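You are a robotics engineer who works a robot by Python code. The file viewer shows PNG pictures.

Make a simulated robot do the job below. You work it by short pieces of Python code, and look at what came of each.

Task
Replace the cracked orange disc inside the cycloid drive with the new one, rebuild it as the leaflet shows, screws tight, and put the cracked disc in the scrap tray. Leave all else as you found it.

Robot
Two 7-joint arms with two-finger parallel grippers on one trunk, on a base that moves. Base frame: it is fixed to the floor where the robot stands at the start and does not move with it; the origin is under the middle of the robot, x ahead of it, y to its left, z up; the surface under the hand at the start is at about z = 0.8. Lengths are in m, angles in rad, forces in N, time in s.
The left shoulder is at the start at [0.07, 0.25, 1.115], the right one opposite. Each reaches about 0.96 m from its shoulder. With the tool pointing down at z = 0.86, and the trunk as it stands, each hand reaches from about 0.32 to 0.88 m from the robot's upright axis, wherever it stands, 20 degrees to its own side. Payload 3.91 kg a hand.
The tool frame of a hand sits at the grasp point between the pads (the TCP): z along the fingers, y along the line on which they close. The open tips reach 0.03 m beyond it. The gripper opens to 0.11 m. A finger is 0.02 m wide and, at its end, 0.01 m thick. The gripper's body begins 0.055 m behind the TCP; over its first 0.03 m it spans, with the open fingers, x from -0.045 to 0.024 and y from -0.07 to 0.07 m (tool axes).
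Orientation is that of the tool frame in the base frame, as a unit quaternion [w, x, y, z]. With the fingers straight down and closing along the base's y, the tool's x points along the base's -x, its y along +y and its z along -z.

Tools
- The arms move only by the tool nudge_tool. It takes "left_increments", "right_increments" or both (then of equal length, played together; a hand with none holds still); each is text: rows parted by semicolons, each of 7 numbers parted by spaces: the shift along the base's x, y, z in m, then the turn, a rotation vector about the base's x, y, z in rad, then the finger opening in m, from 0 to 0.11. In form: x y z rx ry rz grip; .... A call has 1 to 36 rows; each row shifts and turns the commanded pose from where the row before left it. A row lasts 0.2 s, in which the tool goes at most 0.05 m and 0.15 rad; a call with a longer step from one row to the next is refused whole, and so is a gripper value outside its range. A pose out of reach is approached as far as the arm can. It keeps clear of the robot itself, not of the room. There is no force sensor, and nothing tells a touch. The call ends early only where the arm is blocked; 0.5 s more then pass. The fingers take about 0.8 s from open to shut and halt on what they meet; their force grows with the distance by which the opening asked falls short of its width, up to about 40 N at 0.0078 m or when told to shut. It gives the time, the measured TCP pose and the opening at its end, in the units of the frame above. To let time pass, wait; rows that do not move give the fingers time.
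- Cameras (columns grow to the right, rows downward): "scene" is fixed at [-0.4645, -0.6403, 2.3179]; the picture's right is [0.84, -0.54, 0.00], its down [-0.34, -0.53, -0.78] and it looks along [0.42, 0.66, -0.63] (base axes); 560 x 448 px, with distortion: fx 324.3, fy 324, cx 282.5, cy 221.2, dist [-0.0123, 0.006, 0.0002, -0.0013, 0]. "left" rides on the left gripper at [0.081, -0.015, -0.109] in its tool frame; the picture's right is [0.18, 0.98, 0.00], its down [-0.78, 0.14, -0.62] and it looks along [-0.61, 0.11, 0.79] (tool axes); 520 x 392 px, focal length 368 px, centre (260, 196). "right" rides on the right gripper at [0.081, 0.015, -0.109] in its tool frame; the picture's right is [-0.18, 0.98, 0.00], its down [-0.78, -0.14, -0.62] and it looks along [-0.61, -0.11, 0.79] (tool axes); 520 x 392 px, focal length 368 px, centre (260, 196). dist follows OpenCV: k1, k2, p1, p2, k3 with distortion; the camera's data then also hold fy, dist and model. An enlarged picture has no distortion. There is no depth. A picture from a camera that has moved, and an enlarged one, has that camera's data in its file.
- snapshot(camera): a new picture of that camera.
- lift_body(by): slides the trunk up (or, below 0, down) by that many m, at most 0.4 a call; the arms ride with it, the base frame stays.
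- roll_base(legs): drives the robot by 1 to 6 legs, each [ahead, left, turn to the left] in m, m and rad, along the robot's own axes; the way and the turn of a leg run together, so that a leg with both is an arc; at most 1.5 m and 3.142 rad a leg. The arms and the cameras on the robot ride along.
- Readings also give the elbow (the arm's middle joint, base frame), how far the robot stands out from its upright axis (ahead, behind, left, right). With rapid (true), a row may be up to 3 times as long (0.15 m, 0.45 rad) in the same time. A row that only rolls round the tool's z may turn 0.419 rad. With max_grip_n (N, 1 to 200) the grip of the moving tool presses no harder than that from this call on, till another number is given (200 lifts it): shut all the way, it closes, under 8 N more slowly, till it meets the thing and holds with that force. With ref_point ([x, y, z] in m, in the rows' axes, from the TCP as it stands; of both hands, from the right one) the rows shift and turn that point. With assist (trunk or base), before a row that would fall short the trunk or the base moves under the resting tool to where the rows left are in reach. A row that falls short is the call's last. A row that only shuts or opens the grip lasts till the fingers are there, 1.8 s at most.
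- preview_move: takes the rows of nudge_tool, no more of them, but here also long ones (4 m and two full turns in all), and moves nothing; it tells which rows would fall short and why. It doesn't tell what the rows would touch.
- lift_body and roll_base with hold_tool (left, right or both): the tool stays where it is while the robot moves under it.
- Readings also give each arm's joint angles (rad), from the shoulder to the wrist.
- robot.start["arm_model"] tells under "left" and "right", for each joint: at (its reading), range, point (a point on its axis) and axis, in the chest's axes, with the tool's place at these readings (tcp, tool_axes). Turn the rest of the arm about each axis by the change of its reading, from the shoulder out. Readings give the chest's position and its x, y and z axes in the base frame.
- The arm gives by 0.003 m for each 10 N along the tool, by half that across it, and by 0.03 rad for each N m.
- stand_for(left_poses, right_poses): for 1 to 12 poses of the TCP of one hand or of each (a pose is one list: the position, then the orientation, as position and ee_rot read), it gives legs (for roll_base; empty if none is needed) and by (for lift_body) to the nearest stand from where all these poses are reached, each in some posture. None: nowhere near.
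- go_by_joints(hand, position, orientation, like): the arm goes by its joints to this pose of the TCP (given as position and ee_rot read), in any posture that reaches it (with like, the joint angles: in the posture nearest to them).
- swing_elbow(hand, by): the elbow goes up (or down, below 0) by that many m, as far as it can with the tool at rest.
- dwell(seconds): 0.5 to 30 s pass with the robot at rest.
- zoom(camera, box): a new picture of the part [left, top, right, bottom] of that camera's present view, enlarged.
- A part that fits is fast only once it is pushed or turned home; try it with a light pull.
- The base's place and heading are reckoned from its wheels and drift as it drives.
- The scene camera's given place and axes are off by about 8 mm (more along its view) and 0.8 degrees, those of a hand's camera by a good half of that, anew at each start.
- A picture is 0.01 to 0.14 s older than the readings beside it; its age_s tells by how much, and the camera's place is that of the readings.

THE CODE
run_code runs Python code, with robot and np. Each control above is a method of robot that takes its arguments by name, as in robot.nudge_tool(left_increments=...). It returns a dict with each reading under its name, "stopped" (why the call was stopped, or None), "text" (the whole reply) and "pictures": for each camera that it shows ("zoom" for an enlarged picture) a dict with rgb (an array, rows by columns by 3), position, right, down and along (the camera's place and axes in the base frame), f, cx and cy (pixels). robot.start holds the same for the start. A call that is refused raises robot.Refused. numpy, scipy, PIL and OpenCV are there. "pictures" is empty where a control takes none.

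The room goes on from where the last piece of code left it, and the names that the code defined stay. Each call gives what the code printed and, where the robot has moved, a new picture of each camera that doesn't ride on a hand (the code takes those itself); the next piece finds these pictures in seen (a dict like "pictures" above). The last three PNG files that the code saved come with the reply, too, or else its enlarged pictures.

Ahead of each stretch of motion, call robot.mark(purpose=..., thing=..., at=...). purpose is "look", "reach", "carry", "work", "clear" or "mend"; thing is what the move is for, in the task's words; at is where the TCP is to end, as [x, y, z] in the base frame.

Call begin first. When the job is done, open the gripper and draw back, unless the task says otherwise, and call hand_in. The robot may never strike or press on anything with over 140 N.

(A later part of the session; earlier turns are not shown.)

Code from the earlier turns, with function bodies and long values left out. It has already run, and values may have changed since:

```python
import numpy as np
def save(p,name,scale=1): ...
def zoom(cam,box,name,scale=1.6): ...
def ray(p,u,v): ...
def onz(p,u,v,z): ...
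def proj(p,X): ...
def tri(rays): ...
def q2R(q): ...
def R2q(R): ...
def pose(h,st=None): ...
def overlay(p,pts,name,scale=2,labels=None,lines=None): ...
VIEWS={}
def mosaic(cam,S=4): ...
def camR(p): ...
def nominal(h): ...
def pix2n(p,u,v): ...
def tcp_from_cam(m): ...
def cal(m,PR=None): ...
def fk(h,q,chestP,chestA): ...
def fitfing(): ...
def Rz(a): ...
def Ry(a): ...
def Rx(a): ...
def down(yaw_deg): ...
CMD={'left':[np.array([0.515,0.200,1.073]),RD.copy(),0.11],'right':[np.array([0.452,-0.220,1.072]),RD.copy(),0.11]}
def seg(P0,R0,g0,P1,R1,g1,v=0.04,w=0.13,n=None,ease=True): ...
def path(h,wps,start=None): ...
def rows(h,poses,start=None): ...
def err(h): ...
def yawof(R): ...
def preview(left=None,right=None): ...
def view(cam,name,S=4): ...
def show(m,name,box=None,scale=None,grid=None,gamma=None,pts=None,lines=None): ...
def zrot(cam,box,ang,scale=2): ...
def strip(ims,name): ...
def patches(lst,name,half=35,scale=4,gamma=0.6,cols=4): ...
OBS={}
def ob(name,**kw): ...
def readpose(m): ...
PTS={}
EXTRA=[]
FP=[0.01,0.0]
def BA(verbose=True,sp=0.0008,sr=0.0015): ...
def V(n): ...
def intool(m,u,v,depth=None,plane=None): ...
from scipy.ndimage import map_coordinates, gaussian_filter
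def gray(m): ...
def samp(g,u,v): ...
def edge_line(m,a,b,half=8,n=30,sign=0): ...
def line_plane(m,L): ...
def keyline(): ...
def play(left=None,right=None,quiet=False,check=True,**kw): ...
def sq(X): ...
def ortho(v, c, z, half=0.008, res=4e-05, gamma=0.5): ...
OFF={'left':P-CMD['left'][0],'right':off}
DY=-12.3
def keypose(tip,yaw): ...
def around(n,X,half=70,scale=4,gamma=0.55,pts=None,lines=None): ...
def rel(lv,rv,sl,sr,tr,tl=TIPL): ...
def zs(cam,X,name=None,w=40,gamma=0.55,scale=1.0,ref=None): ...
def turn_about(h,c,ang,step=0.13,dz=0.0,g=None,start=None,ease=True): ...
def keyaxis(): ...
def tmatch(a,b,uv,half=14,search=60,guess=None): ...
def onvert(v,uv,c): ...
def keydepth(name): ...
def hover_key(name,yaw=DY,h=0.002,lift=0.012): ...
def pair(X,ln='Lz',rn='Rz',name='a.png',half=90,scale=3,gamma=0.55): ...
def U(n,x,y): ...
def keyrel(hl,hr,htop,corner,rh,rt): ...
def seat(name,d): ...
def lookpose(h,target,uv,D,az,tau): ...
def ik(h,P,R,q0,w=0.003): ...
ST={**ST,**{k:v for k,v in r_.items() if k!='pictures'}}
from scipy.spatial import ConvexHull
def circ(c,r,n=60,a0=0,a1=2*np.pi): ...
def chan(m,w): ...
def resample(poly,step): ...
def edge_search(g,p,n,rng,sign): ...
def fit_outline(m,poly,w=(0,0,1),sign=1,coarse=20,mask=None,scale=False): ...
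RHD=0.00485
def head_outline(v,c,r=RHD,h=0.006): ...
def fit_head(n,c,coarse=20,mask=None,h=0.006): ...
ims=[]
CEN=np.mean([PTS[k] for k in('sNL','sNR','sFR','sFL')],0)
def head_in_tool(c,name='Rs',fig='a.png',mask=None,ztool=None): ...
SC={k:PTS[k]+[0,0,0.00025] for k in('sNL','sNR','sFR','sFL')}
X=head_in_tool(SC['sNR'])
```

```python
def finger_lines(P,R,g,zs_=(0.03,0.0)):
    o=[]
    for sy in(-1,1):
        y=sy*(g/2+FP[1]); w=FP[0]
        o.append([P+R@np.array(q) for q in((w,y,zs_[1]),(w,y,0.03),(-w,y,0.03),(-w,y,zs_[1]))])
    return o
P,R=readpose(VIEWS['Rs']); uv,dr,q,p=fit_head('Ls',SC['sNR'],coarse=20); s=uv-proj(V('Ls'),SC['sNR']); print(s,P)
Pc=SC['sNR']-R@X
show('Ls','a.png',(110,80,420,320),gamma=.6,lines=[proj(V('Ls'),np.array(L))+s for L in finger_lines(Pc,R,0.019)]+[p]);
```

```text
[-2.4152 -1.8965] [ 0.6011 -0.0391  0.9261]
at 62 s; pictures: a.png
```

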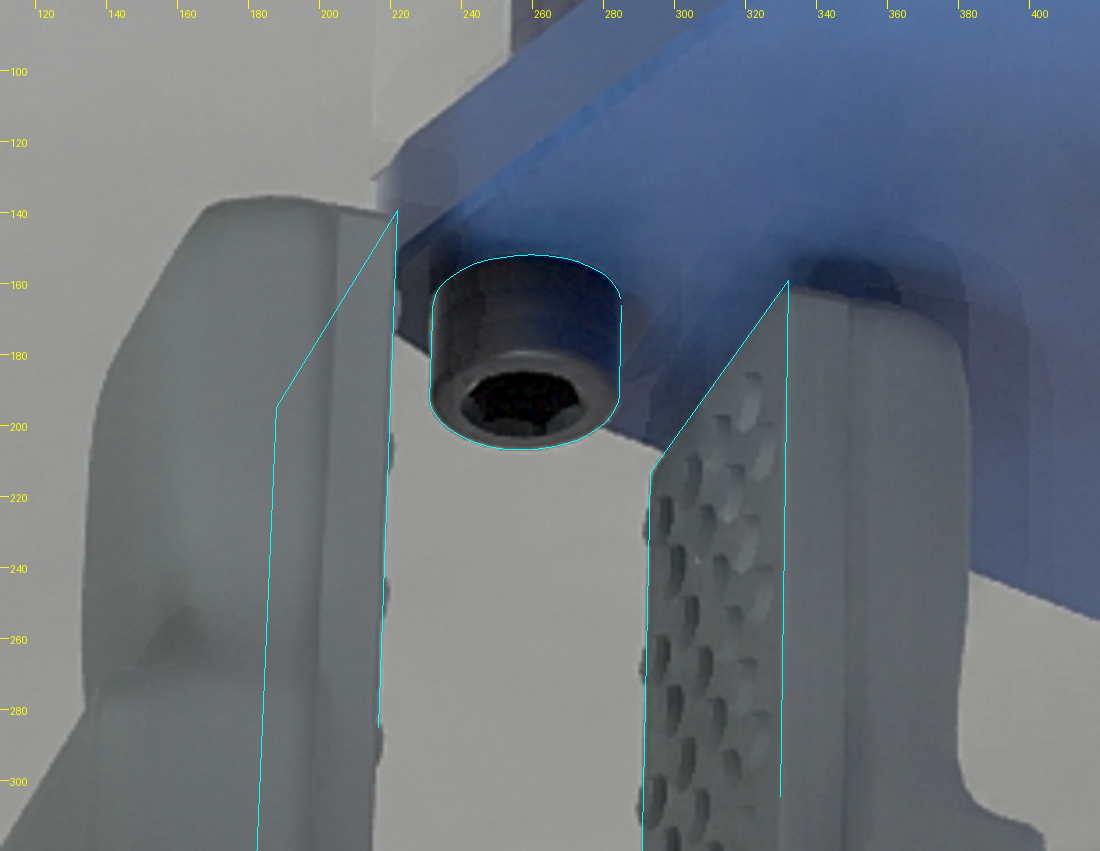

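```python
def roll(h,ang,g,start=None,step=0.41):
    P,R,_=start or CMD[h]; n=int(np.ceil(abs(ang)/step))
    wt=np.ones(n+1); wt[0]=wt[-1]=.5; s=np.cumsum(wt)/wt.sum()
    return [(P.copy(),Rz(ang*a)@R,g) for a in s]
def still(h,g,n=1,start=None,d=(0,0,0)):
    P,R,_=start or CMD[h]; return [(P+np.array(d)*(i+1)/n,R,g) for i in range(n)]
STROKE=np.radians(315)
robot.mark(purpose='work',thing='screw (near right): spin out',at=[*SC['sNR'][:2],0.9245])
R=CMD['right'][1]
a=still('right',0.013,1,d=R@np.array([X[0],X[1],0])+[0,0,-0.0015]); a+=still('right',0.0,1,start=a[-1]); a+=roll('right',STROKE,0.0,start=a[-1])
play(right=a)
a=still('right',0.017,1); a+=roll('right',-STROKE,0.017,start=a[-1])
play(right=a)
def rise(k,ref='Ls0'):
    zs('left',SC[k],'Ls'); return show('Ls',None,(160,111,360,281),scale=2.4,gamma=.6,grid=20)
VIEWS['Ls0']=VIEWS['Ls']
X=head_in_tool(SC['sNR']+[0,0,0.0009])
```

```text
t=65.8 right pos [ 0.6001 -0.0385  0.9267] err mm [0.  1.1 1.6] rot [-0.0008  0.0018  0.0054] open 0.0087 q [1.574, 0.38, -1.559, 1.599, -1.569, 1.583, -2.803]
t=69.7 right pos [ 0.6017 -0.0404  0.9263] err mm [ 1.6 -0.8  1.2] rot [-0.0029  0.0027 -0.001 ] open 0.0167 q [1.552, 0.38, -1.529, 1.595, -1.59, 1.609, 2.7]
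head in tool mm [-0.7086 -0.1054 24.8594] dr -0.46 q 0.48
at 70 s; pictures: scene, a.png
```

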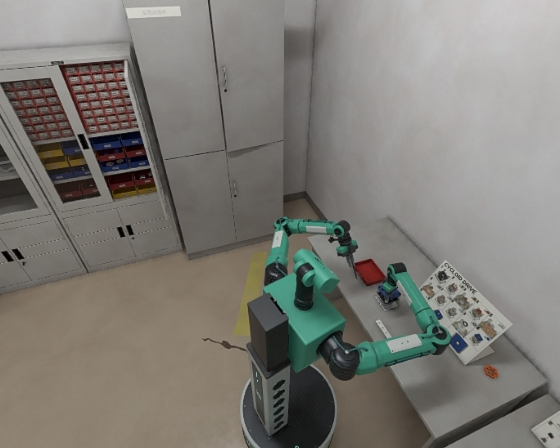

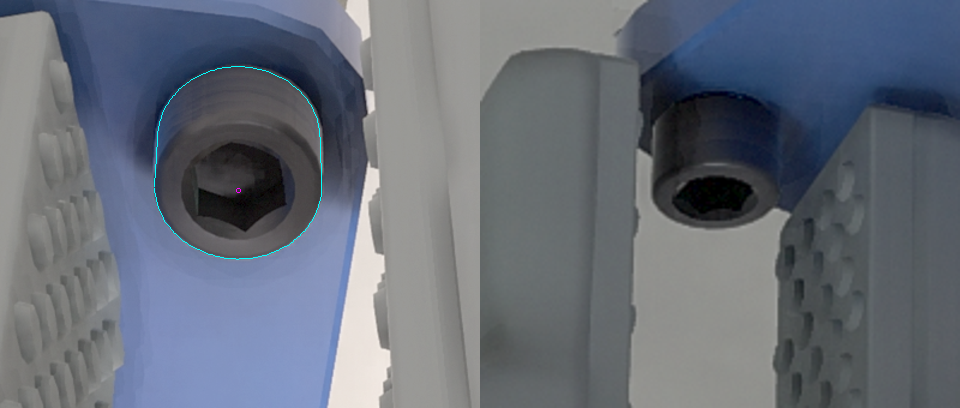

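```python
def bolt_uv(n,X,rad=0.0035):
    v=V(n); uv=proj(v,X); r=int(rad*v['f']/((X-v['position'])@v['along']))+8
    x0,y0=int(uv[0])-r,int(uv[1])-r; g=gray(VIEWS[n])[y0:y0+2*r,x0:x0+2*r]
    gs=gaussian_filter(g,2); j,i=np.unravel_index(gs.argmin(),gs.shape); lo=gs.min(); hi=np.median(g)
    from scipy.ndimage import label
    L,_=label(g<(lo+hi)/2); jj,ii=np.nonzero(L==L[j,i]); return np.array([x0+ii.mean()+.5,y0+jj.mean()+.5])
def left_shift():
    zs('left',PTS['boltNL'],'Lb'); return (bolt_uv('Lb',PTS['boltNL'])-proj(V('Lb'),PTS['boltNL']))
def screw_z(k,guess):
    s=left_shift(); c=np.r_[PTS[k][:2],PTS[k][2]+guess]; zs('left',c,'Ls')
    uv,dr,q,p=fit_head('Ls',c,coarse=12,mask=lambda p,n:n[:,1]>-0.3)
    X=onvert(V('Ls'),uv-s,c); print(k,'rise mm %.2f'%((X[2]-PTS[k][2])*1000),'lateral',np.round((X-c)[:2]*1000,2),'shift',s,'q %.2f'%q); return X[2]-PTS[k][2],p
for k,g in(('sNR',0.001),('sNL',0.0),('sFL',0.0),('sFR',0)): screw_z(k,g)
zs('left',SC['sNR']).save('a.png')
```

```text
sNR rise mm 1.42 lateral [0.07 0.03] shift [-2.2381 -3.5714] q 0.19
sNL rise mm 0.42 lateral [0.05 0.03] shift [-2.2381 -3.5714] q 0.11
sFL rise mm 0.54 lateral [0.04 0.04] shift [-2.2381 -3.5714] q 0.12
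sFR rise mm 0.65 lateral [0.05 0.03] shift [-2.2381 -3.5714] q 0.11
at 70 s; pictures: a.png
```

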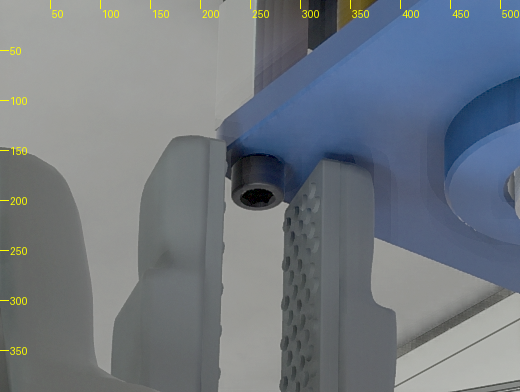

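```python
def stroke_out(dxy=(0,0),dz=0.000875,back=True):
    a=still('right',0.0,1,d=(dxy[0],dxy[1],dz)); a+=roll('right',STROKE,0.0,start=a[-1])
    if back: a+=still('right',0.016,1,start=a[-1]); a+=roll('right',-STROKE,0.016,start=a[-1])
    play(right=a,quiet=True,check=False)
    e=err('right'); print('t',ST['t'],'err',np.round(e[0],1),np.round(e[1],4),ST['right_opening'])
for i in range(3):
    stroke_out(); z,_=screw_z('sNR',0.0014+0.000875*(i+1))
X=head_in_tool(PTS['sNR']+[0,0,z])
v=V('R6'); R_=Rz(np.radians(DY))
# cover edge lines at the right face, for its thickness
Ls=[proj(v,np.array([CEN+R_@[s*0.04,-0.0465,0]+[0,0,-0.006-t] for s in(-1,1)])) for t in(0,0.005,0.006,0.007,0.008)]
show('R6','b.png',(560,50,900,260),gamma=.6,lines=Ls);
```

```text
t 77.2 err [-0.5  0.4 -0.5] [ 0.     0.    -0.001] 0.0163
sNR rise mm 2.33 lateral [0.04 0.02] shift [-2.0239 -3.5048] q 0.13
t 84.4 err [-1.8 -0.2  0. ] [-0.0015  0.0014 -0.0066] 0.0162
sNR rise mm 3.17 lateral [0.05 0.02] shift [-2.178  -3.5238] q 0.14
t 91.7 err [-0.7 -0.5 -0.6] [-0.0043  0.0012 -0.0066] 0.0153
sNR rise mm 4.06 lateral [0.03 0.01] shift [-2.3228 -3.5926] q 0.12
head in tool mm [ 0.3129 -0.4896 23.2153] dr -0.52 q 0.93
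at 92 s; pictures: scene, a.png, b.png
```

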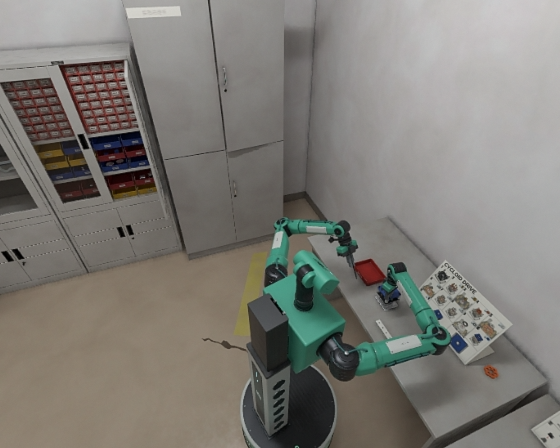

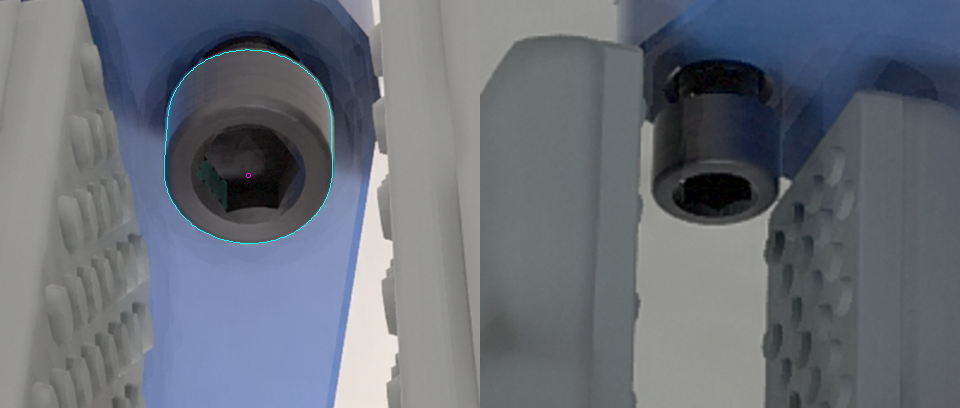

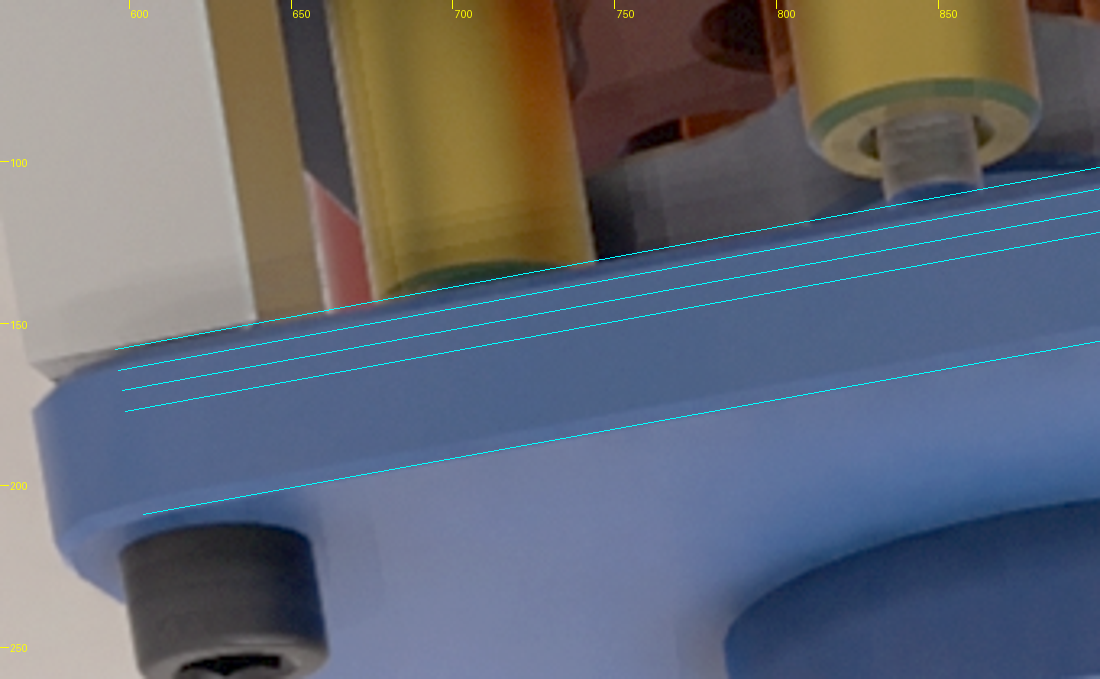

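```python
stroke_out(back=False)
zs('right',PTS['sNR'],'Ra'); zs('left',PTS['sNR']+[0,0,0.004],'La')
play(right=still('right',0.0,2,d=(0,0,0.003)))
zs('right',PTS['sNR'],'Rb'); zs('left',PTS['sNR']+[0,0,0.004],'Lb')
strip([show('La',None,(110,60,410,330),scale=1.6,gamma=.6),show('Lb',None,(110,60,410,330),scale=1.6,gamma=.6)],'a.png')
strip([show('Ra',None,(60,0,460,392),scale=1.2,gamma=.6),show('Rb',None,(60,0,460,392),scale=1.2,gamma=.6)],'b.png')
```

```text
t 95.5 err [-0.1 -0.9  0.5] [0.0001 0.0045 0.001 ] 0.0086
t=96.2 right pos [ 0.6    -0.0399  0.9318] err mm [-0.1 -0.3  0.2] rot [ 0.001   0.0027 -0.0035] open 0.0086 q [1.569, 0.382, -1.524, 1.595, -1.571, 1.616, -2.796]
at 96 s; pictures: scene, a.png, b.png
```

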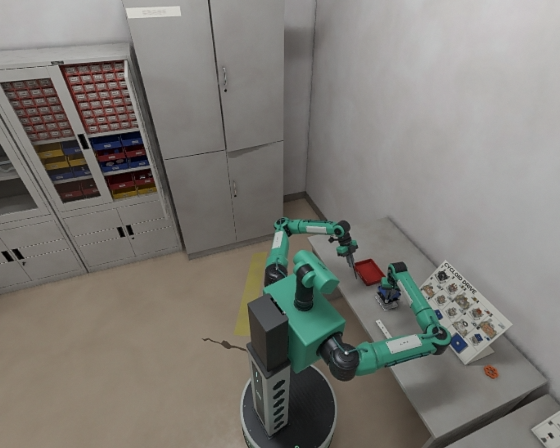

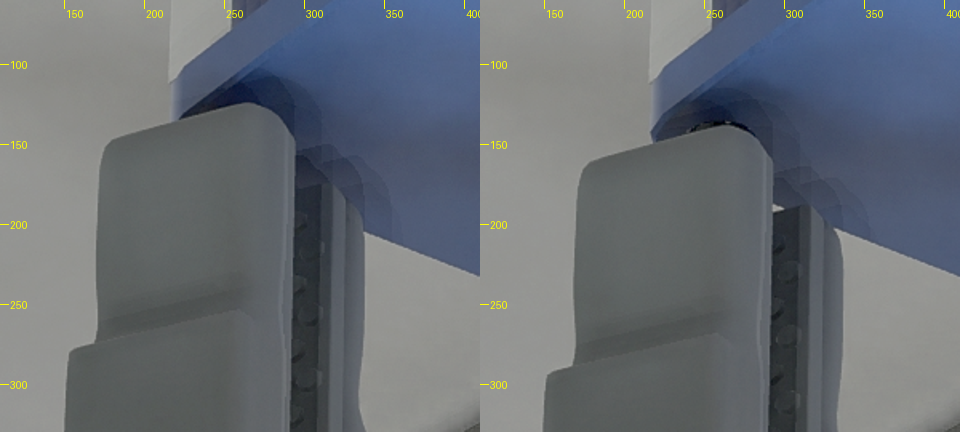

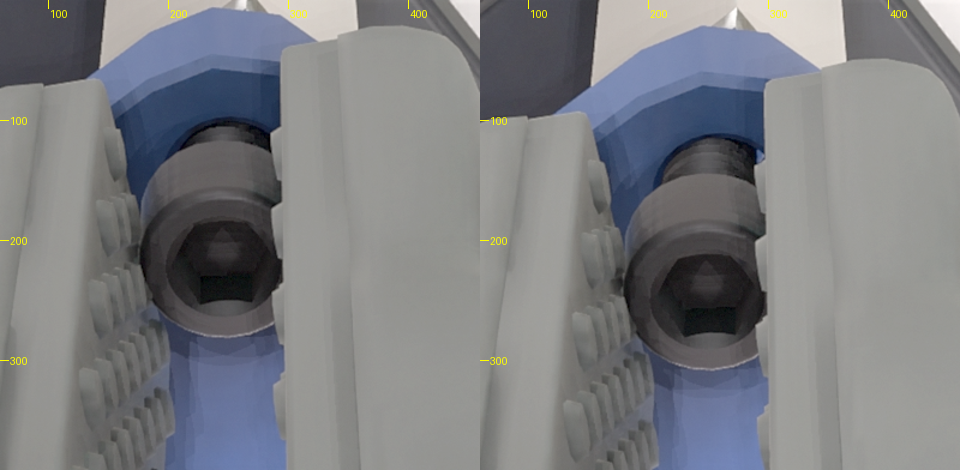

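```python
def held_head(name='Rs',zt=0.0245):
    m0=robot.snapshot(camera='right')['pictures']['right']; m0=dict(m0,cam='right',st=dict(ST)); P,R=readpose(m0)
    c=P+R@np.array([0,0,zt]); zs('right',c,name)
    uv,dr,q,p=fit_head(name,c,coarse=25,mask=lambda p,n:n[:,1]>0.35)
    X=intool(VIEWS[name],*uv,plane=(2,zt)); print('held head mm',X*1000,'dr %.2f q %.2f'%(dr,q)); return X,p
XH,p=held_head()
def rack_hover(hk,yaw,XH,h=0.004):
    R=down(yaw); tip=np.array([XH[0],XH[1],XH[2]+0.018])
    return PTS[hk]+[0,0,h]-R@tip-OFF['right'],R
p,R=rack_hover('h1',-12.3,XH)
robot.mark(purpose='carry',thing='screw (near right) to the rack',at=list(p+[0,0,-0.011]))
play(right=path('right',[dict(d=(0,0,0.018),n=2,ease=False),dict(p=(0.545,-0.11,0.94),R=down(20),ease=False,w=0.145),dict(p=p+[0,0,0.02],R=R,ease=False,w=0.145),dict(p=p,n=2,ease=False),dict(n=1)]))
def rackview(hk,name='a.png'):
    zs('right',PTS[hk],'Rs'); zs('left',PTS[hk],'Ls')
    strip([show('Rs',None,(60,30,460,370),scale=1.2,gamma=.8,grid=50,lines=[proj(V('Rs'),circ(PTS[hk],0.00435))]),show('Ls',None,(160,111,360,281),scale=2.4,gamma=.8,grid=20,lines=[proj(V('Ls'),circ(PTS[hk],0.00435))])],name)
rackview('h1')
```

```text
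held head mm [-0.2865 -0.0043 24.5   ] dr 0.04 q 0.27
t=99.1 right pos [ 0.4833 -0.1885  0.8583] err mm [-1.2 -1.   1.3] rot [ 0.002  -0.0002  0.0042] open 0.0086 q [1.424, 0.84, -1.578, 2.098, -1.717, 1.517, -1.667]
at 99 s; pictures: scene, a.png
```

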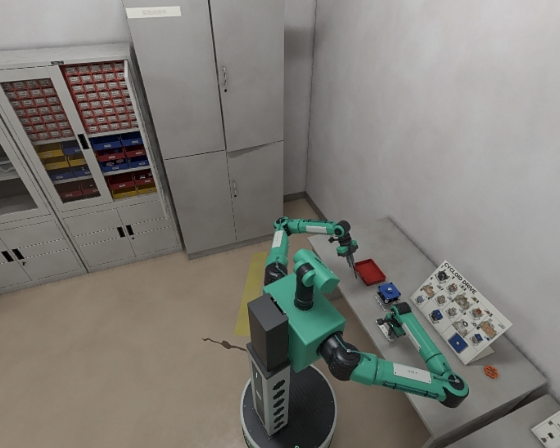

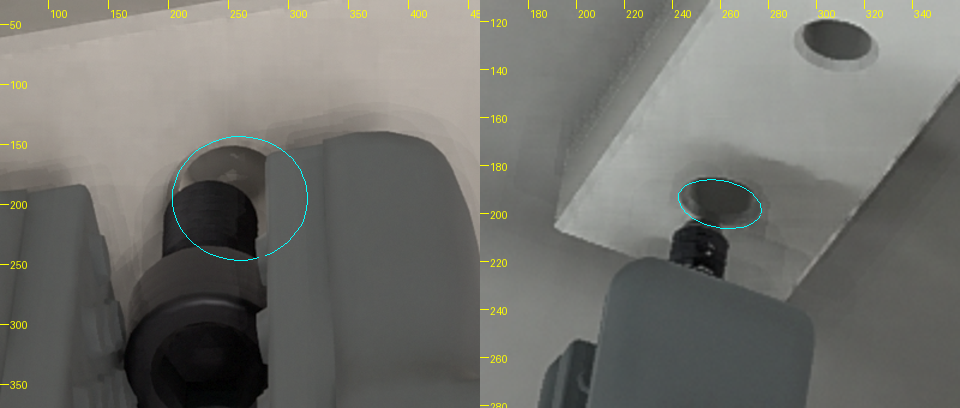

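```python
def nowpose(h):
    m0=robot.snapshot(camera=h)['pictures'][h]; return readpose(dict(m0,cam=h,st=dict(ST)))
P,R=nowpose('right'); tip=P+R@(XH+[0,0,0.018]); d=PTS['h1']-tip; print(d*1000)
play(right=path('right',[dict(d=(d[0],d[1],d[2]+0.001),n=1),dict(d=(0,0,-0.008),n=3,ease=False)]))
rackview('h1','a.png')
robot.mark(purpose='clear',thing='screw (near right)',at=list(CMD['right'][0]+[0,0,0.005]))
play(right=still('right',0.018,1))
rackview('h1','b.png')
```

```text
[ 1.558   1.3422 -5.5752]
t=100.4 right pos [ 0.4846 -0.186   0.8473] err mm [-1.5  0.2  2.9] rot [0.     0.     0.0042] open 0.0086 q [1.433, 0.833, -1.609, 2.089, -1.726, 1.494, -1.665]
t=101.1 right pos [ 0.4846 -0.1858  0.8447] err mm [-1.5  0.4  0.3] rot [0.     0.     0.0042] open 0.018 q [1.429, 0.829, -1.611, 2.089, -1.73, 1.492, -1.663]
at 101 s; pictures: scene, a.png, b.png
```

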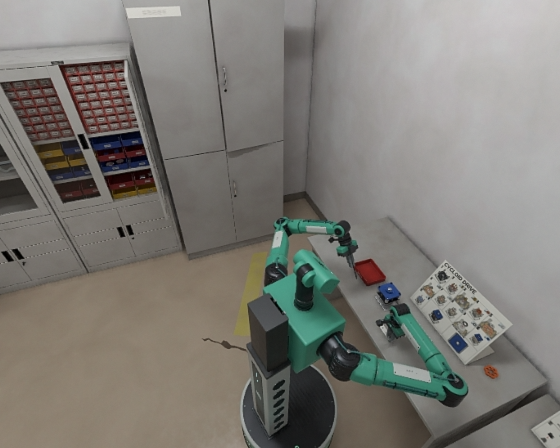

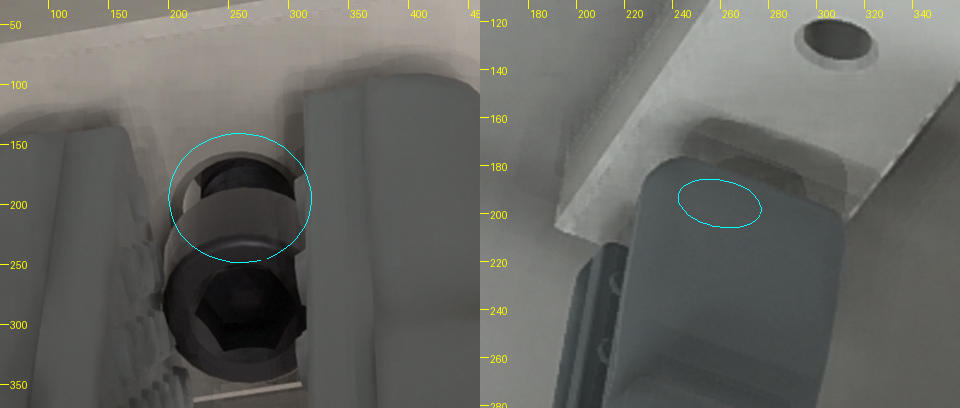

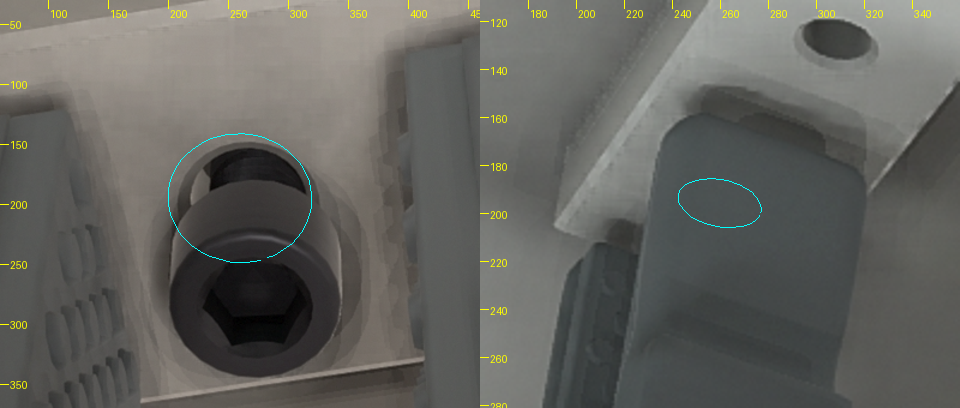

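```python
def wind(h,wps,total_roll,start=None,step=0.40,v=0.035):
    # polyline through wps (positions) while rolling about the vertical by total_roll; rows for rapid mode
    P,R,g=start or CMD[h]; pts=[P]+[np.array(w,float) for w in wps]
    L=np.r_[0,np.cumsum([np.linalg.norm(b-a) for a,b in zip(pts,pts[1:])])]
    n=int(max(np.ceil(abs(total_roll)/step),np.ceil(L[-1]/v)))+1; wt=np.ones(n); wt[0]=wt[-1]=.5; s=np.cumsum(wt)/wt.sum()
    pts=np.array(pts)
    return [(np.array([np.interp(a*L[-1],L,pts[:,k]) for k in range(3)]),Rz(total_roll*a)@R,g) for a in s]
RACKZ=0.8228
OFF['right']=np.array([0.0,-0.0002,0.0003])
def to_screw(k,yaw_now):
    c=SC[k]; robot.mark(purpose='reach',thing='screw %s'%k,at=[c[0],c[1],0.9245])
    a=path('right',[dict(d=(0,0,0.02),n=1)])
    a+=wind('right',[a[-1][0]+[0.01,0.01,0.085],np.r_[c[:2],0.962]-OFF['right']],np.radians(-265-yaw_now),start=a[-1])
    a+=path('right',[dict(p=np.r_[c[:2],0.9262]-OFF['right'],g=0.019,v=0.015),dict(n=1)],start=a[-1])
    play(right=a,rapid=True)
    return head_in_tool(c)
X=to_screw('sNL',-12.3)
```

```text
t=105.2 right pos [0.6158 0.0376 0.925 ] err mm [-1.4  0.6 -0.9] rot [-0.0042 -0.0016 -0.001 ] open 0.0188 q [1.599, 0.187, -1.573, 1.41, -1.55, 1.58, 2.709]
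head in tool mm [ 0.2165 -0.4471 25.1867] dr -0.96 q 0.78
at 105 s; pictures: scene, a.png
```

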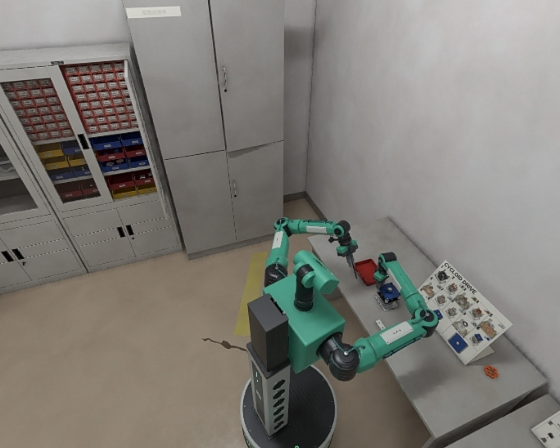

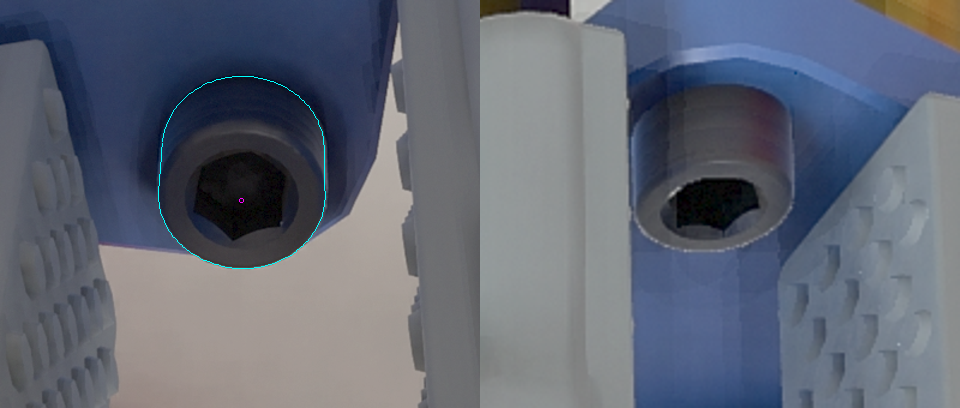

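```python
def spin_out(k,X):
    robot.mark(purpose='work',thing='screw %s: spin out'%k,at=[*SC[k][:2],0.929])
    dxy=CMD['right'][1]@np.array([X[0],X[1],0]); dz0=X[2]-0.0251
    for i in range(4):
        stroke_out(dxy[:2] if i==0 else (0,0),dz=-dz0 if i==0 else 0.000875)
        z,_=screw_z(k,0.0014+0.000875*i)
        if abs(z-(0.0014+0.000875*i))>0.0005: raise RuntimeError('rise off')
    stroke_out(back=False)
    z0=nowpose('right')[0][2]
    play(right=still('right',0.0,2,d=(0,0,0.003)))
    z1=nowpose('right')[0][2]; print('pull followed mm',(z1-z0)*1000)
    XH,p=held_head(); show('Rs','a.png',(60,0,460,392),scale=1.2,gamma=.6,lines=[p])
    return XH,z1-z0
XH,f=spin_out('sNL',X)
```

```text
t 112.3 err [-1.3 -0.9  0.8] [-0.0015  0.0014 -0.001 ] 0.016
sNL rise mm 1.31 lateral [1.35 0.87] shift [-3.189   1.1922] q 0.58
t 119.5 err [-1.6 -1.1  0.4] [-0.0029  0.0027 -0.0066] 0.0163
sNL rise mm 1.47 lateral [1.16 0.75] shift [-2.8735  0.6165] q 0.28
Traceback (most recent call last):
  File "code58", line 15, in <module>
    XH,f=spin_out('sNL',X)
         ~~~~~~~~^^^^^^^^^
  File "code58", line 8, in spin_out
    if abs(z-(0.0014+0.000875*i))>0.0005: raise RuntimeError('rise off')
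                                          ^^^^^^^^^^^^^^^^^^^^^^^^^^^^^^
RuntimeError: rise off
at 119 s; pictures: scene, 521_zoom.png, 524_zoom.png, 526_zoom.png
```

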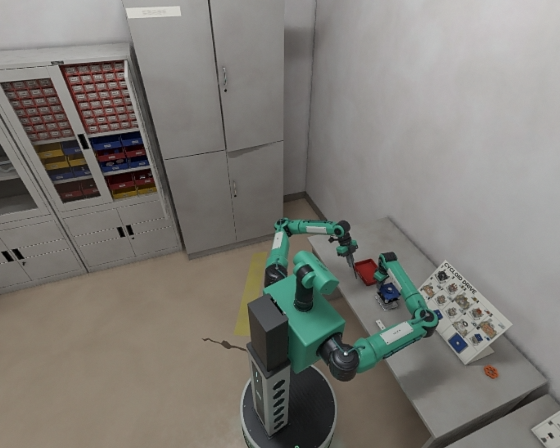

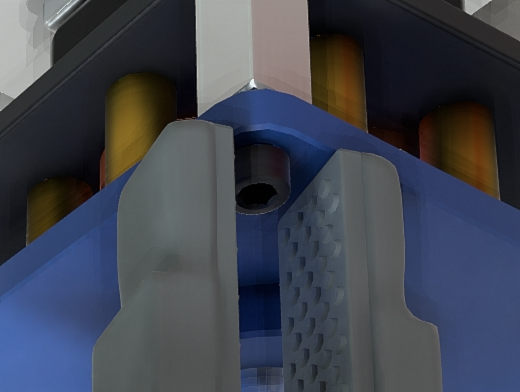

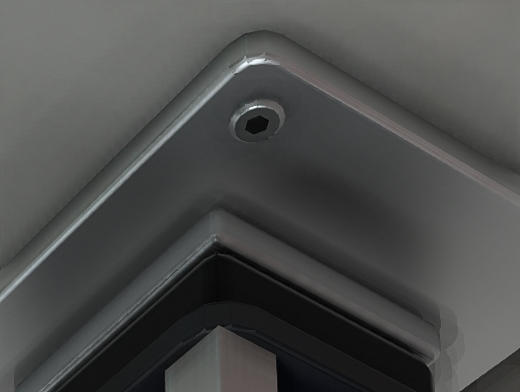

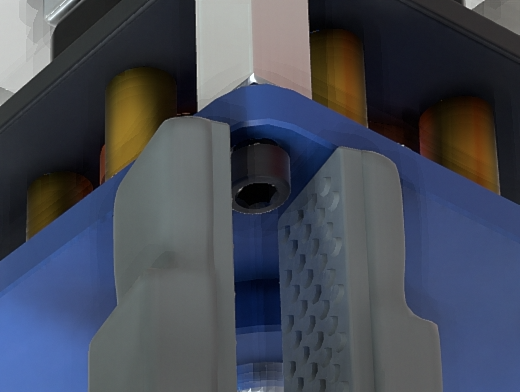

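```python
def screw_z(k,guess):
    s=left_shift(); c=np.r_[PTS[k][:2],PTS[k][2]+guess]; zs('left',c,'Ls'); v=V('Ls')
    sh,dr,q,p=fit_outline(VIEWS['Ls'],proj(v,circ(c,0.0032))+s,w=(.33,.33,.33),coarse=7,mask=lambda p,n:n[:,1]<0.5)
    X=onvert(v,proj(v,c)+sh,c); print(k,'rise mm %.2f'%((X[2]-PTS[k][2])*1000),'lateral',np.round((X-c)[:2]*1000,2),'dr %.2f q %.2f'%(dr,q)); return X[2]-PTS[k][2],p
z,p=screw_z('sNL',0.0022)
show('Ls','b.png',(200,140,320,240),scale=3,gamma=.6,lines=[p])
def spin_out(k,X,first=0):
    robot.mark(purpose='work',thing='screw %s: spin out'%k,at=[*SC[k][:2],0.929])
    dxy=CMD['right'][1]@np.array([X[0],X[1],0]); dz0=X[2]-0.0251
    for i in range(first,4):
        stroke_out(dxy[:2] if i==0 else (0,0),dz=-dz0 if i==0 else 0.000875)
        z,p=screw_z(k,0.0013+0.000875*i)
        if abs(z-(0.0013+0.000875*i))>0.0007: show('Ls','a.png',(200,140,320,240),scale=3,gamma=.6,lines=[p]); raise RuntimeError('rise off')
    stroke_out(back=False)
    z0=nowpose('right')[0][2]
    play(right=still('right',0.0,2,d=(0,0,0.003)))
    z1=nowpose('right')[0][2]; print('pull followed mm',(z1-z0)*1000)
    XH,p=held_head(); show('Rs','a.png',(60,0,460,392),scale=1.2,gamma=.6,lines=[p])
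    return XH,z1-z0
if abs(z-0.0022)<0.0005: XH,f=spin_out('sNL',X,first=2)
```

```text
sNL rise mm 2.69 lateral [-0.11 -0.07] dr 2.84 q 0.48
t 126.7 err [ 0.3 -0.6  0.2] [ 0.0014  0.0015 -0.001 ] 0.0163
sNL rise mm 2.88 lateral [-0. -0.] dr -0.85 q 0.28
t 134.0 err [-0.5 -1.   0.1] [-0.0002  0.0057 -0.001 ] 0.0165
sNL rise mm 3.96 lateral [0.02 0.01] dr 0.29 q 0.11
t 137.8 err [-0.3  1.2  1.5] [ 0.0011  0.0071 -0.0017] 0.0086
t=138.4 right pos [0.6168 0.038  0.9324] err mm [-0.9  1.2  0.1] rot [ 0.0001  0.0045 -0.0035] open 0.0086 q [1.581, 0.187, -1.538, 1.401, -1.566, 1.607, -2.796]
pull followed mm 2.2137608045782464
held head mm [ 0.3938  0.1212 24.5   ] dr -3.80 q 0.26
at 138 s; pictures: scene, b.png, a.png
```

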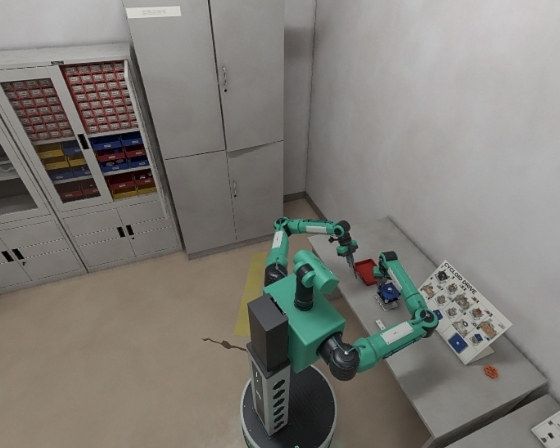

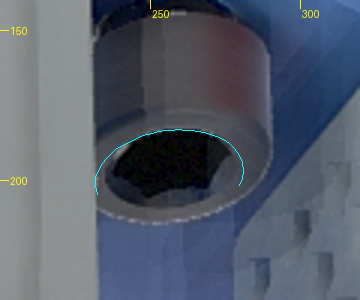

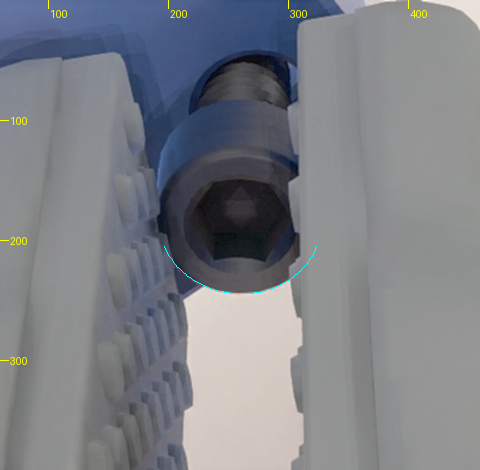

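```python
def fit_outline(m,poly,w=(0,0,1),sign=1,coarse=20,mask=None,fixr=True,dr0=-0.2):
    g=chan(m,w); p,n=resample(poly,2.0)
    if mask is not None: k=mask(p,n); p,n=p[k],n[k]
    ox,oy=max(0,int(p[:,0].min())-coarse-5),max(0,int(p[:,1].min())-coarse-5)
    gy,gx=np.gradient(g[oy:int(p[:,1].max())+coarse+6,ox:int(p[:,0].max())+coarse+6])
    gx=gaussian_filter(gx,1);gy=gaussian_filter(gy,1)
    sh=np.array([(a,b) for a in range(-coarse,coarse+1) for b in range(-coarse,coarse+1)],float)
    uu=p[None,:,0]+sh[:,0,None]-ox; vv=p[None,:,1]+sh[:,1,None]-oy
    sc=samp(gx,uu,vv)*n[:,0]+samp(gy,uu,vv)*n[:,1]; sc=np.abs(sc) if sign==0 else sc*sign
    s=sh[np.argmax(np.clip(sc,-3,8).sum(1))]; dr=dr0
    for rng in(3,2,2):
        e,st=edge_search(g,p+s+n*dr,n,rng,sign); w0=np.clip(st/max(1e-6,np.median(st)),0,1); wt=w0
        for it in range(4):
            A=np.c_[n,np.zeros(len(n)) if fixr else np.ones(len(n))]; x=np.linalg.lstsq(A*wt[:,None],e*wt,rcond=None)[0]; rr=e-A@x
            wt=w0/(1+(rr/0.7)**2)
        s=s+x[:2]; dr+=x[2]
    return s,dr,np.median(np.abs(rr)),p+s+n*dr
XH,p=held_head()
def to_rack(k,hk,XH):
    p,R=rack_hover(hk,-12.3,XH,h=0.003)
    robot.mark(purpose='carry',thing='screw %s to the rack'%k,at=list(p+[0,0,-0.008]))
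    P0=CMD['right'][0]+[0,0,0.018]; mid=np.r_[P0[:2]+0.62*(p-P0)[:2],0.945]
    play(right=path('right',[dict(d=(0,0,0.018),n=2,ease=False),dict(p=mid,R=down(15),ease=False,w=0.145),dict(p=p+[0,0,0.02],R=R,ease=False,w=0.145),dict(p=p,n=2,ease=False),dict(n=1)]))
    P,R=nowpose('right'); tip=P+R@(XH+[0,0,0.018]); d=PTS[hk]-tip; print(d*1000)
    rackview(hk,'b.png')
    play(right=path('right',[dict(d=(0.8*d[0],0.8*d[1],d[2]+0.001),n=1),dict(d=(0,0,-0.0062),n=2,ease=False)]))
    P,R=nowpose('right'); print('TCP z',P[2]); 
    if P[2]>0.8495: rackview(hk); raise RuntimeError('not in')
    robot.mark(purpose='clear',thing='screw %s'%k,at=list(CMD['right'][0]+[0,0,0.02]))
    play(right=still('right',0.018,1)); rackview(hk)
to_rack('sNL','h2',XH)
```

```text
held head mm [ 0.6805  0.1664 24.5   ] dr -0.20 q 0.55
t=141.5 right pos [ 0.4918 -0.1583  0.8546] err mm [-1.1 -1.8 -0.7] rot [ 0.004  -0.0004  0.0042] open 0.0086 q [1.435, 0.754, -1.607, 2.054, -1.723, 1.497, -1.621]
[ 0.5946  2.2494 -3.1657]
t=142.2 right pos [ 0.4923 -0.1563  0.8482] err mm [-1.1 -1.6  1.3] rot [ 0.002  -0.0002  0.0042] open 0.0086 q [1.424, 0.747, -1.614, 2.046, -1.737, 1.491, -1.621]
TCP z 0.8483921983697039
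t=142.8 right pos [ 0.4922 -0.1557  0.8476] err mm [-1.2 -1.   0.7] rot [0.     0.     0.0002] open 0.0177 q [1.422, 0.744, -1.616, 2.046, -1.738, 1.491, -1.618]
at 143 s; pictures: scene, b.png, a.png
```

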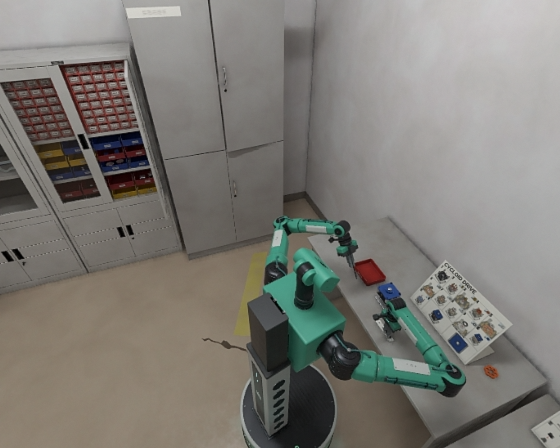

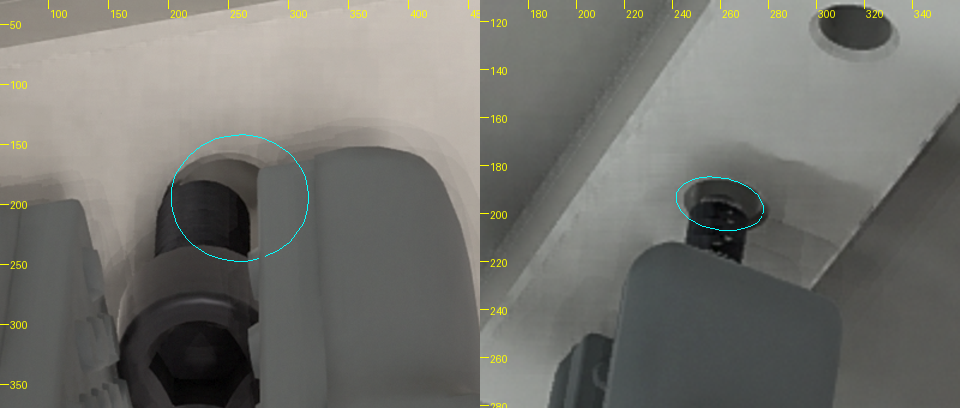

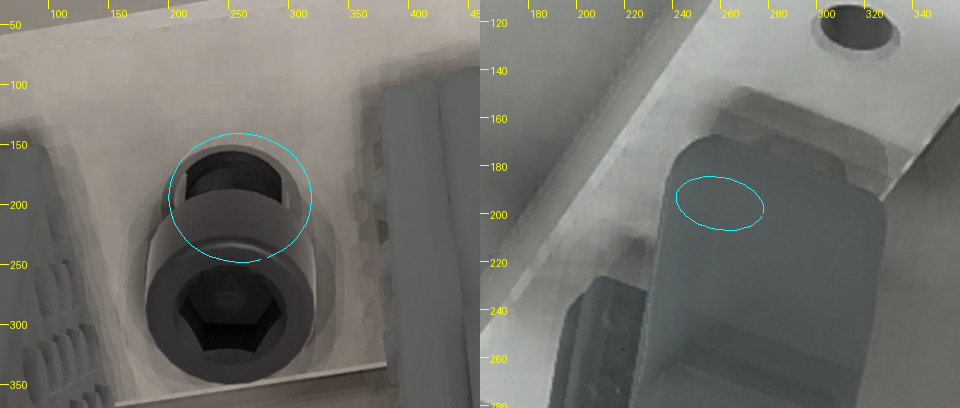

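```python
X=to_screw('sFL',-12.3)
```

```text
t=146.8 right pos [0.6936 0.0194 0.926 ] err mm [ 0.1 -0.8  0.1] rot [-0.0016  0.0042 -0.0038] open 0.0186 q [1.581, 0.124, -1.56, 1.112, -1.567, 1.587, 2.477]
head in tool mm [-0.3571  0.2261 25.6993] dr -0.20 q 1.09
at 147 s; pictures: scene, a.png
```

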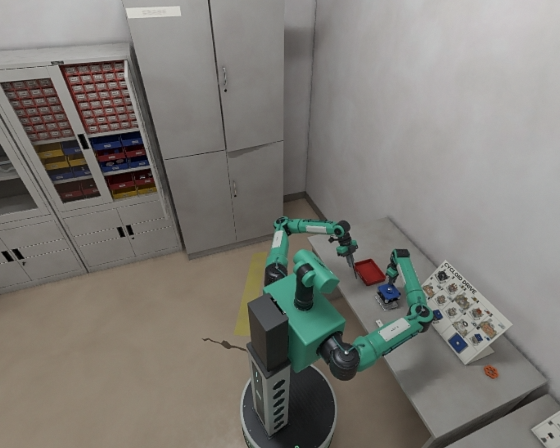

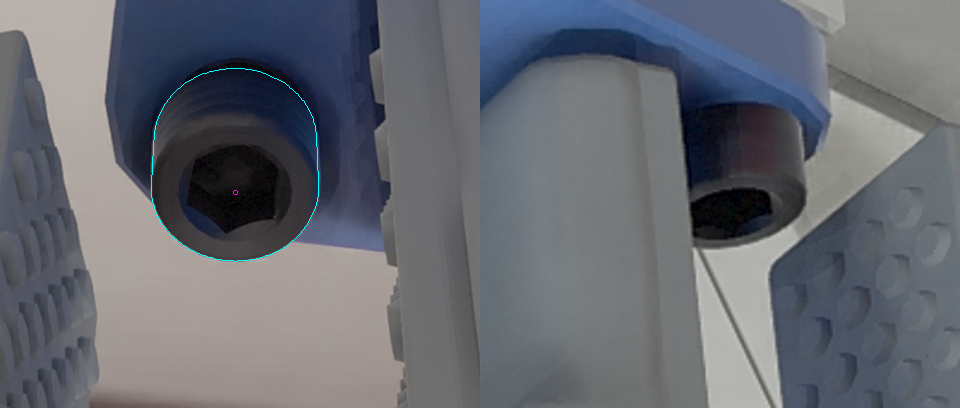

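```python
def screw_z(k,guess):
    s=left_shift(); c=np.r_[PTS[k][:2],PTS[k][2]+guess]; zs('left',c,'Ls'); v=V('Ls')
    sh,dr,q,p=fit_outline(VIEWS['Ls'],head_outline(v,c)+s,coarse=7,mask=lambda p,n:(n[:,0]>0.1)&(n[:,1]>-0.3))
    X=onvert(v,proj(v,c)+sh,c); print(k,'rise mm %.2f'%((X[2]-PTS[k][2])*1000),'lateral',np.round((X-c)[:2]*1000,2),'q %.2f'%q); return X[2]-PTS[k][2],p
def spin_out(k,X):
    robot.mark(purpose='work',thing='screw %s: spin out'%k,at=[*SC[k][:2],0.929])
    dxy=CMD['right'][1]@np.array([X[0],X[1],0]); dz0=X[2]-0.0251
    extra=2.72-ST['right_joint angles'][6]
    if extra>0.05:
        P,R,g=CMD['right']; play(right=[(P,Rz(-extra)@R,0.015)],quiet=True)
    for i in range(4):
        stroke_out(dxy[:2] if i==0 else (0,0),dz=-dz0 if i==0 else 0.000875)
        z,p=screw_z(k,0.0014+0.000875*i)
    stroke_out(back=False)
    z0=nowpose('right')[0][2]
    play(right=still('right',0.0,2,d=(0,0,0.003)))
    z1=nowpose('right')[0][2]; print('pull followed mm',(z1-z0)*1000)
    XH,p=held_head(); show('Rs','a.png',(60,0,460,392),scale=1.2,gamma=.6,lines=[p])
    return XH,z1-z0
XH,f=spin_out('sFL',X)
```

```text
t 155.1 err [-0.5  0.1  0.2] [ 0.      0.     -0.0028] 0.0163
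sFL rise mm 1.30 lateral [-0.09 -0.08] q 0.48
t 162.4 err [-0.6  0.6 -0.7] [-0.0024  0.0059 -0.0056] 0.0163
sFL rise mm 2.15 lateral [-0.05 -0.05] q 0.57
t 169.7 err [-0.4 -0.7 -0.4] [-0.0013  0.0015 -0.0028] 0.0155
sFL rise mm 3.04 lateral [-0.03 -0.03] q 0.32
t 177.0 err [-0.5  0.4 -0.7] [-0.0015 -0.0013 -0.0071] 0.0158
sFL rise mm 3.85 lateral [-0.02 -0.02] q 0.26
t 180.8 err [-0.5  0.1 -0.2] [ 0.0019 -0.0057  0.0006] 0.0085
t=181.7 right pos [0.6924 0.02   0.9323] err mm [-0.8 -0.6  0.5] rot [ 0.0012 -0.0038  0.0006] open 0.0085 q [1.585, 0.127, -1.548, 1.124, -1.573, 1.593, -2.777]
pull followed mm 3.5216518457822366
held head mm [ 0.6815  0.0364 24.5   ] dr -0.20 q 0.23
at 182 s; pictures: scene, a.png
```

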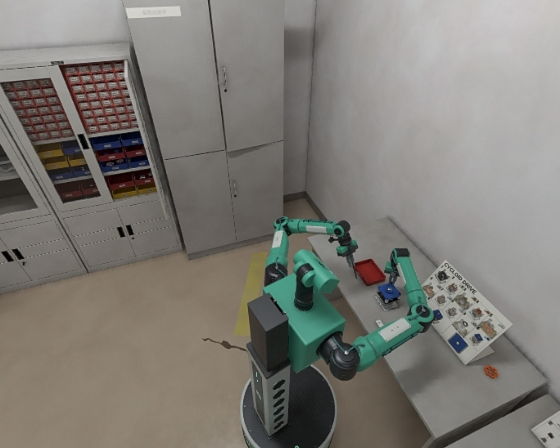

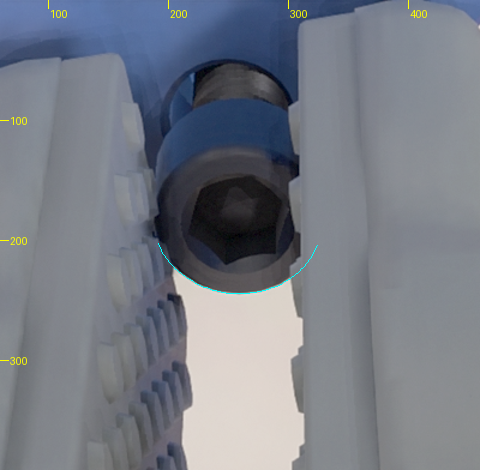

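```python
def to_rack(k,hk,XH,lift=0.018,zm=0.945,fr=0.62):
    p,R=rack_hover(hk,-12.3,XH,h=0.003); p=p+[0.0007,0.0014,0]
    robot.mark(purpose='carry',thing='screw %s to the rack'%k,at=list(p+[0,0,-0.008]))
    P0=CMD['right'][0]+[0,0,lift]; mid=np.r_[P0[:2]+fr*(p-P0)[:2],zm]
    play(right=path('right',[dict(d=(0,0,lift),n=2,ease=False),dict(p=mid,R=down(10),ease=False,w=0.145),dict(p=p+[0,0,0.02],R=R,ease=False,w=0.145),dict(p=p,n=2,ease=False),dict(n=1)]))
    P,R=nowpose('right'); tip=P+R@(XH+[0,0,0.018]); d=PTS[hk]-tip; print(d*1000)
    play(right=path('right',[dict(d=(0.8*d[0],0.8*d[1],d[2]+0.001),n=1),dict(d=(0,0,-0.0062),n=2,ease=False)]))
    P,R=nowpose('right'); print('TCP z',P[2]); 
    if P[2]>0.8497: rackview(hk); raise RuntimeError('not in')
    robot.mark(purpose='clear',thing='screw %s'%k,at=list(CMD['right'][0]+[0,0,0.02]))
    play(right=still('right',0.018,1)); rackview(hk,'b.png')
to_rack('sFL','h3',XH,lift=0.035,zm=0.962,fr=0.68)
X=to_screw('sFR',-12.3+11)
```

```text
t=185.1 right pos [ 0.4996 -0.1234  0.8565] err mm [-0.9  0.3  1.2] rot [0.0002 0.002  0.0002] open 0.0085 q [1.468, 0.661, -1.62, 2.005, -1.693, 1.503, -1.576]
[-0.4814 -1.2172 -4.1707]
t=186.1 right pos [ 0.4993 -0.1246  0.8474] err mm [-0.8  0.1  1.5] rot [0.0002 0.002  0.0002] open 0.0085 q [1.454, 0.661, -1.628, 2.0, -1.71, 1.492, -1.58]
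TCP z 0.8479239462053939
t=186.7 right pos [ 0.4997 -0.1242  0.8459] err mm [-0.4  0.5 -0. ] rot [ 0.0002  0.002  -0.0018] open 0.0175 q [1.454, 0.661, -1.63, 2.004, -1.712, 1.492, -1.576]
t=190.9 right pos [ 0.6772 -0.0548  0.9266] err mm [0.3 1.2 0.7] rot [-0.0055  0.0031 -0.0028] open 0.0188 q [1.599, 0.316, -1.58, 1.316, -1.548, 1.58, 2.677]
head in tool mm [ 0.5809  0.636  26.5779] dr -0.20 q 0.79
at 191 s; pictures: scene, b.png, a.png
```

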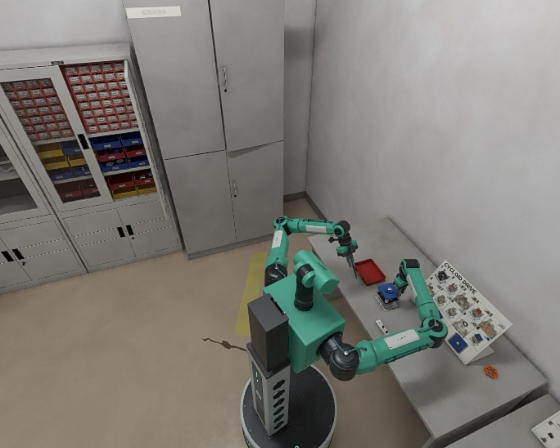

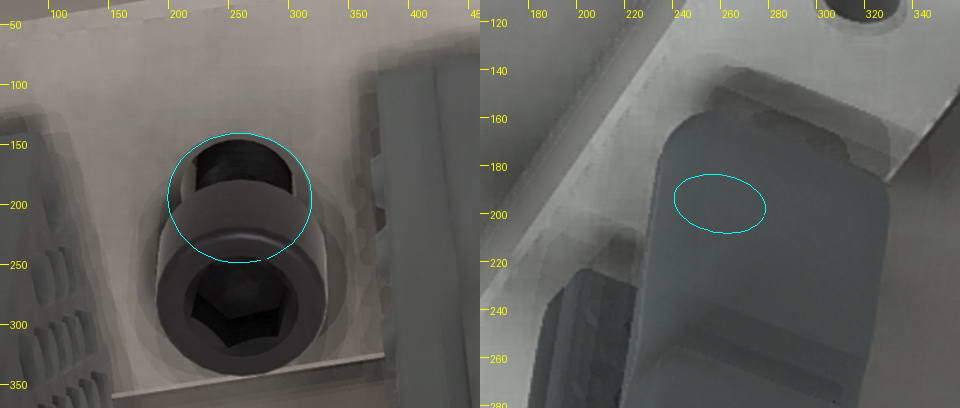

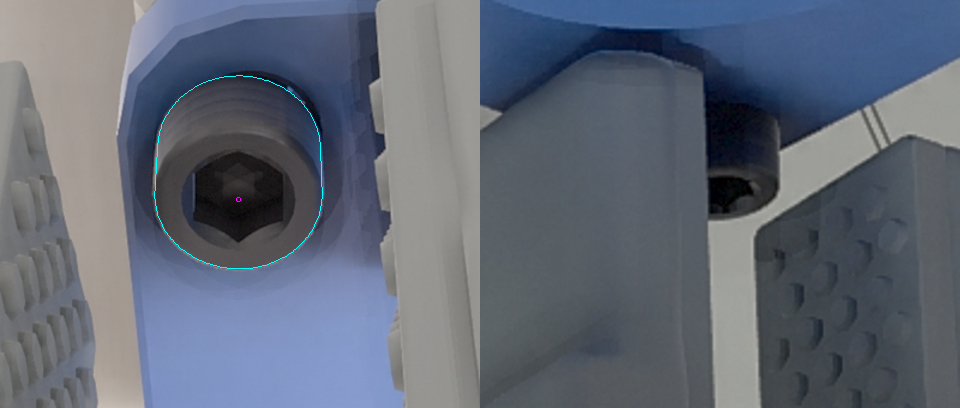

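```python
XH,f=spin_out('sFR',X)
```

```text
t 198.6 err [-0.6  1.1 -0.2] [-0.0013  0.0015 -0.0028] 0.0165
sFR rise mm 3.92 lateral [-0.09 -0.06] q 0.68
t 205.9 err [ 0.7 -0.2  0.3] [ 0.0015  0.0013 -0.0028] 0.0165
sFR rise mm 2.20 lateral [-0.02 -0.01] q 0.25
t 213.2 err [0.4 1.5 1.1] [-0.0055  0.0031 -0.0028] 0.0166
sFR rise mm 3.16 lateral [-0.03 -0.02] q 0.25
t 220.5 err [ 0.9  0.5 -0.3] [ 0.0015  0.0013 -0.0056] 0.0155
sFR rise mm 2.54 lateral [-0.01 -0.01] q 0.51
t 224.3 err [ 1.2  0.7 -1. ] [-0.0013  0.0038  0.0001] 0.0086
t=225.1 right pos [ 0.6753 -0.0563  0.9312] err mm [-0.9  0.2  0.3] rot [ 0.0006  0.0044 -0.0018] open 0.0086 q [1.59, 0.323, -1.522, 1.323, -1.566, 1.628, -2.817]
pull followed mm 3.6979925975124672
held head mm [-0.778  -0.0306 24.5   ] dr -0.20 q 0.27
at 225 s; pictures: scene, a.png
```

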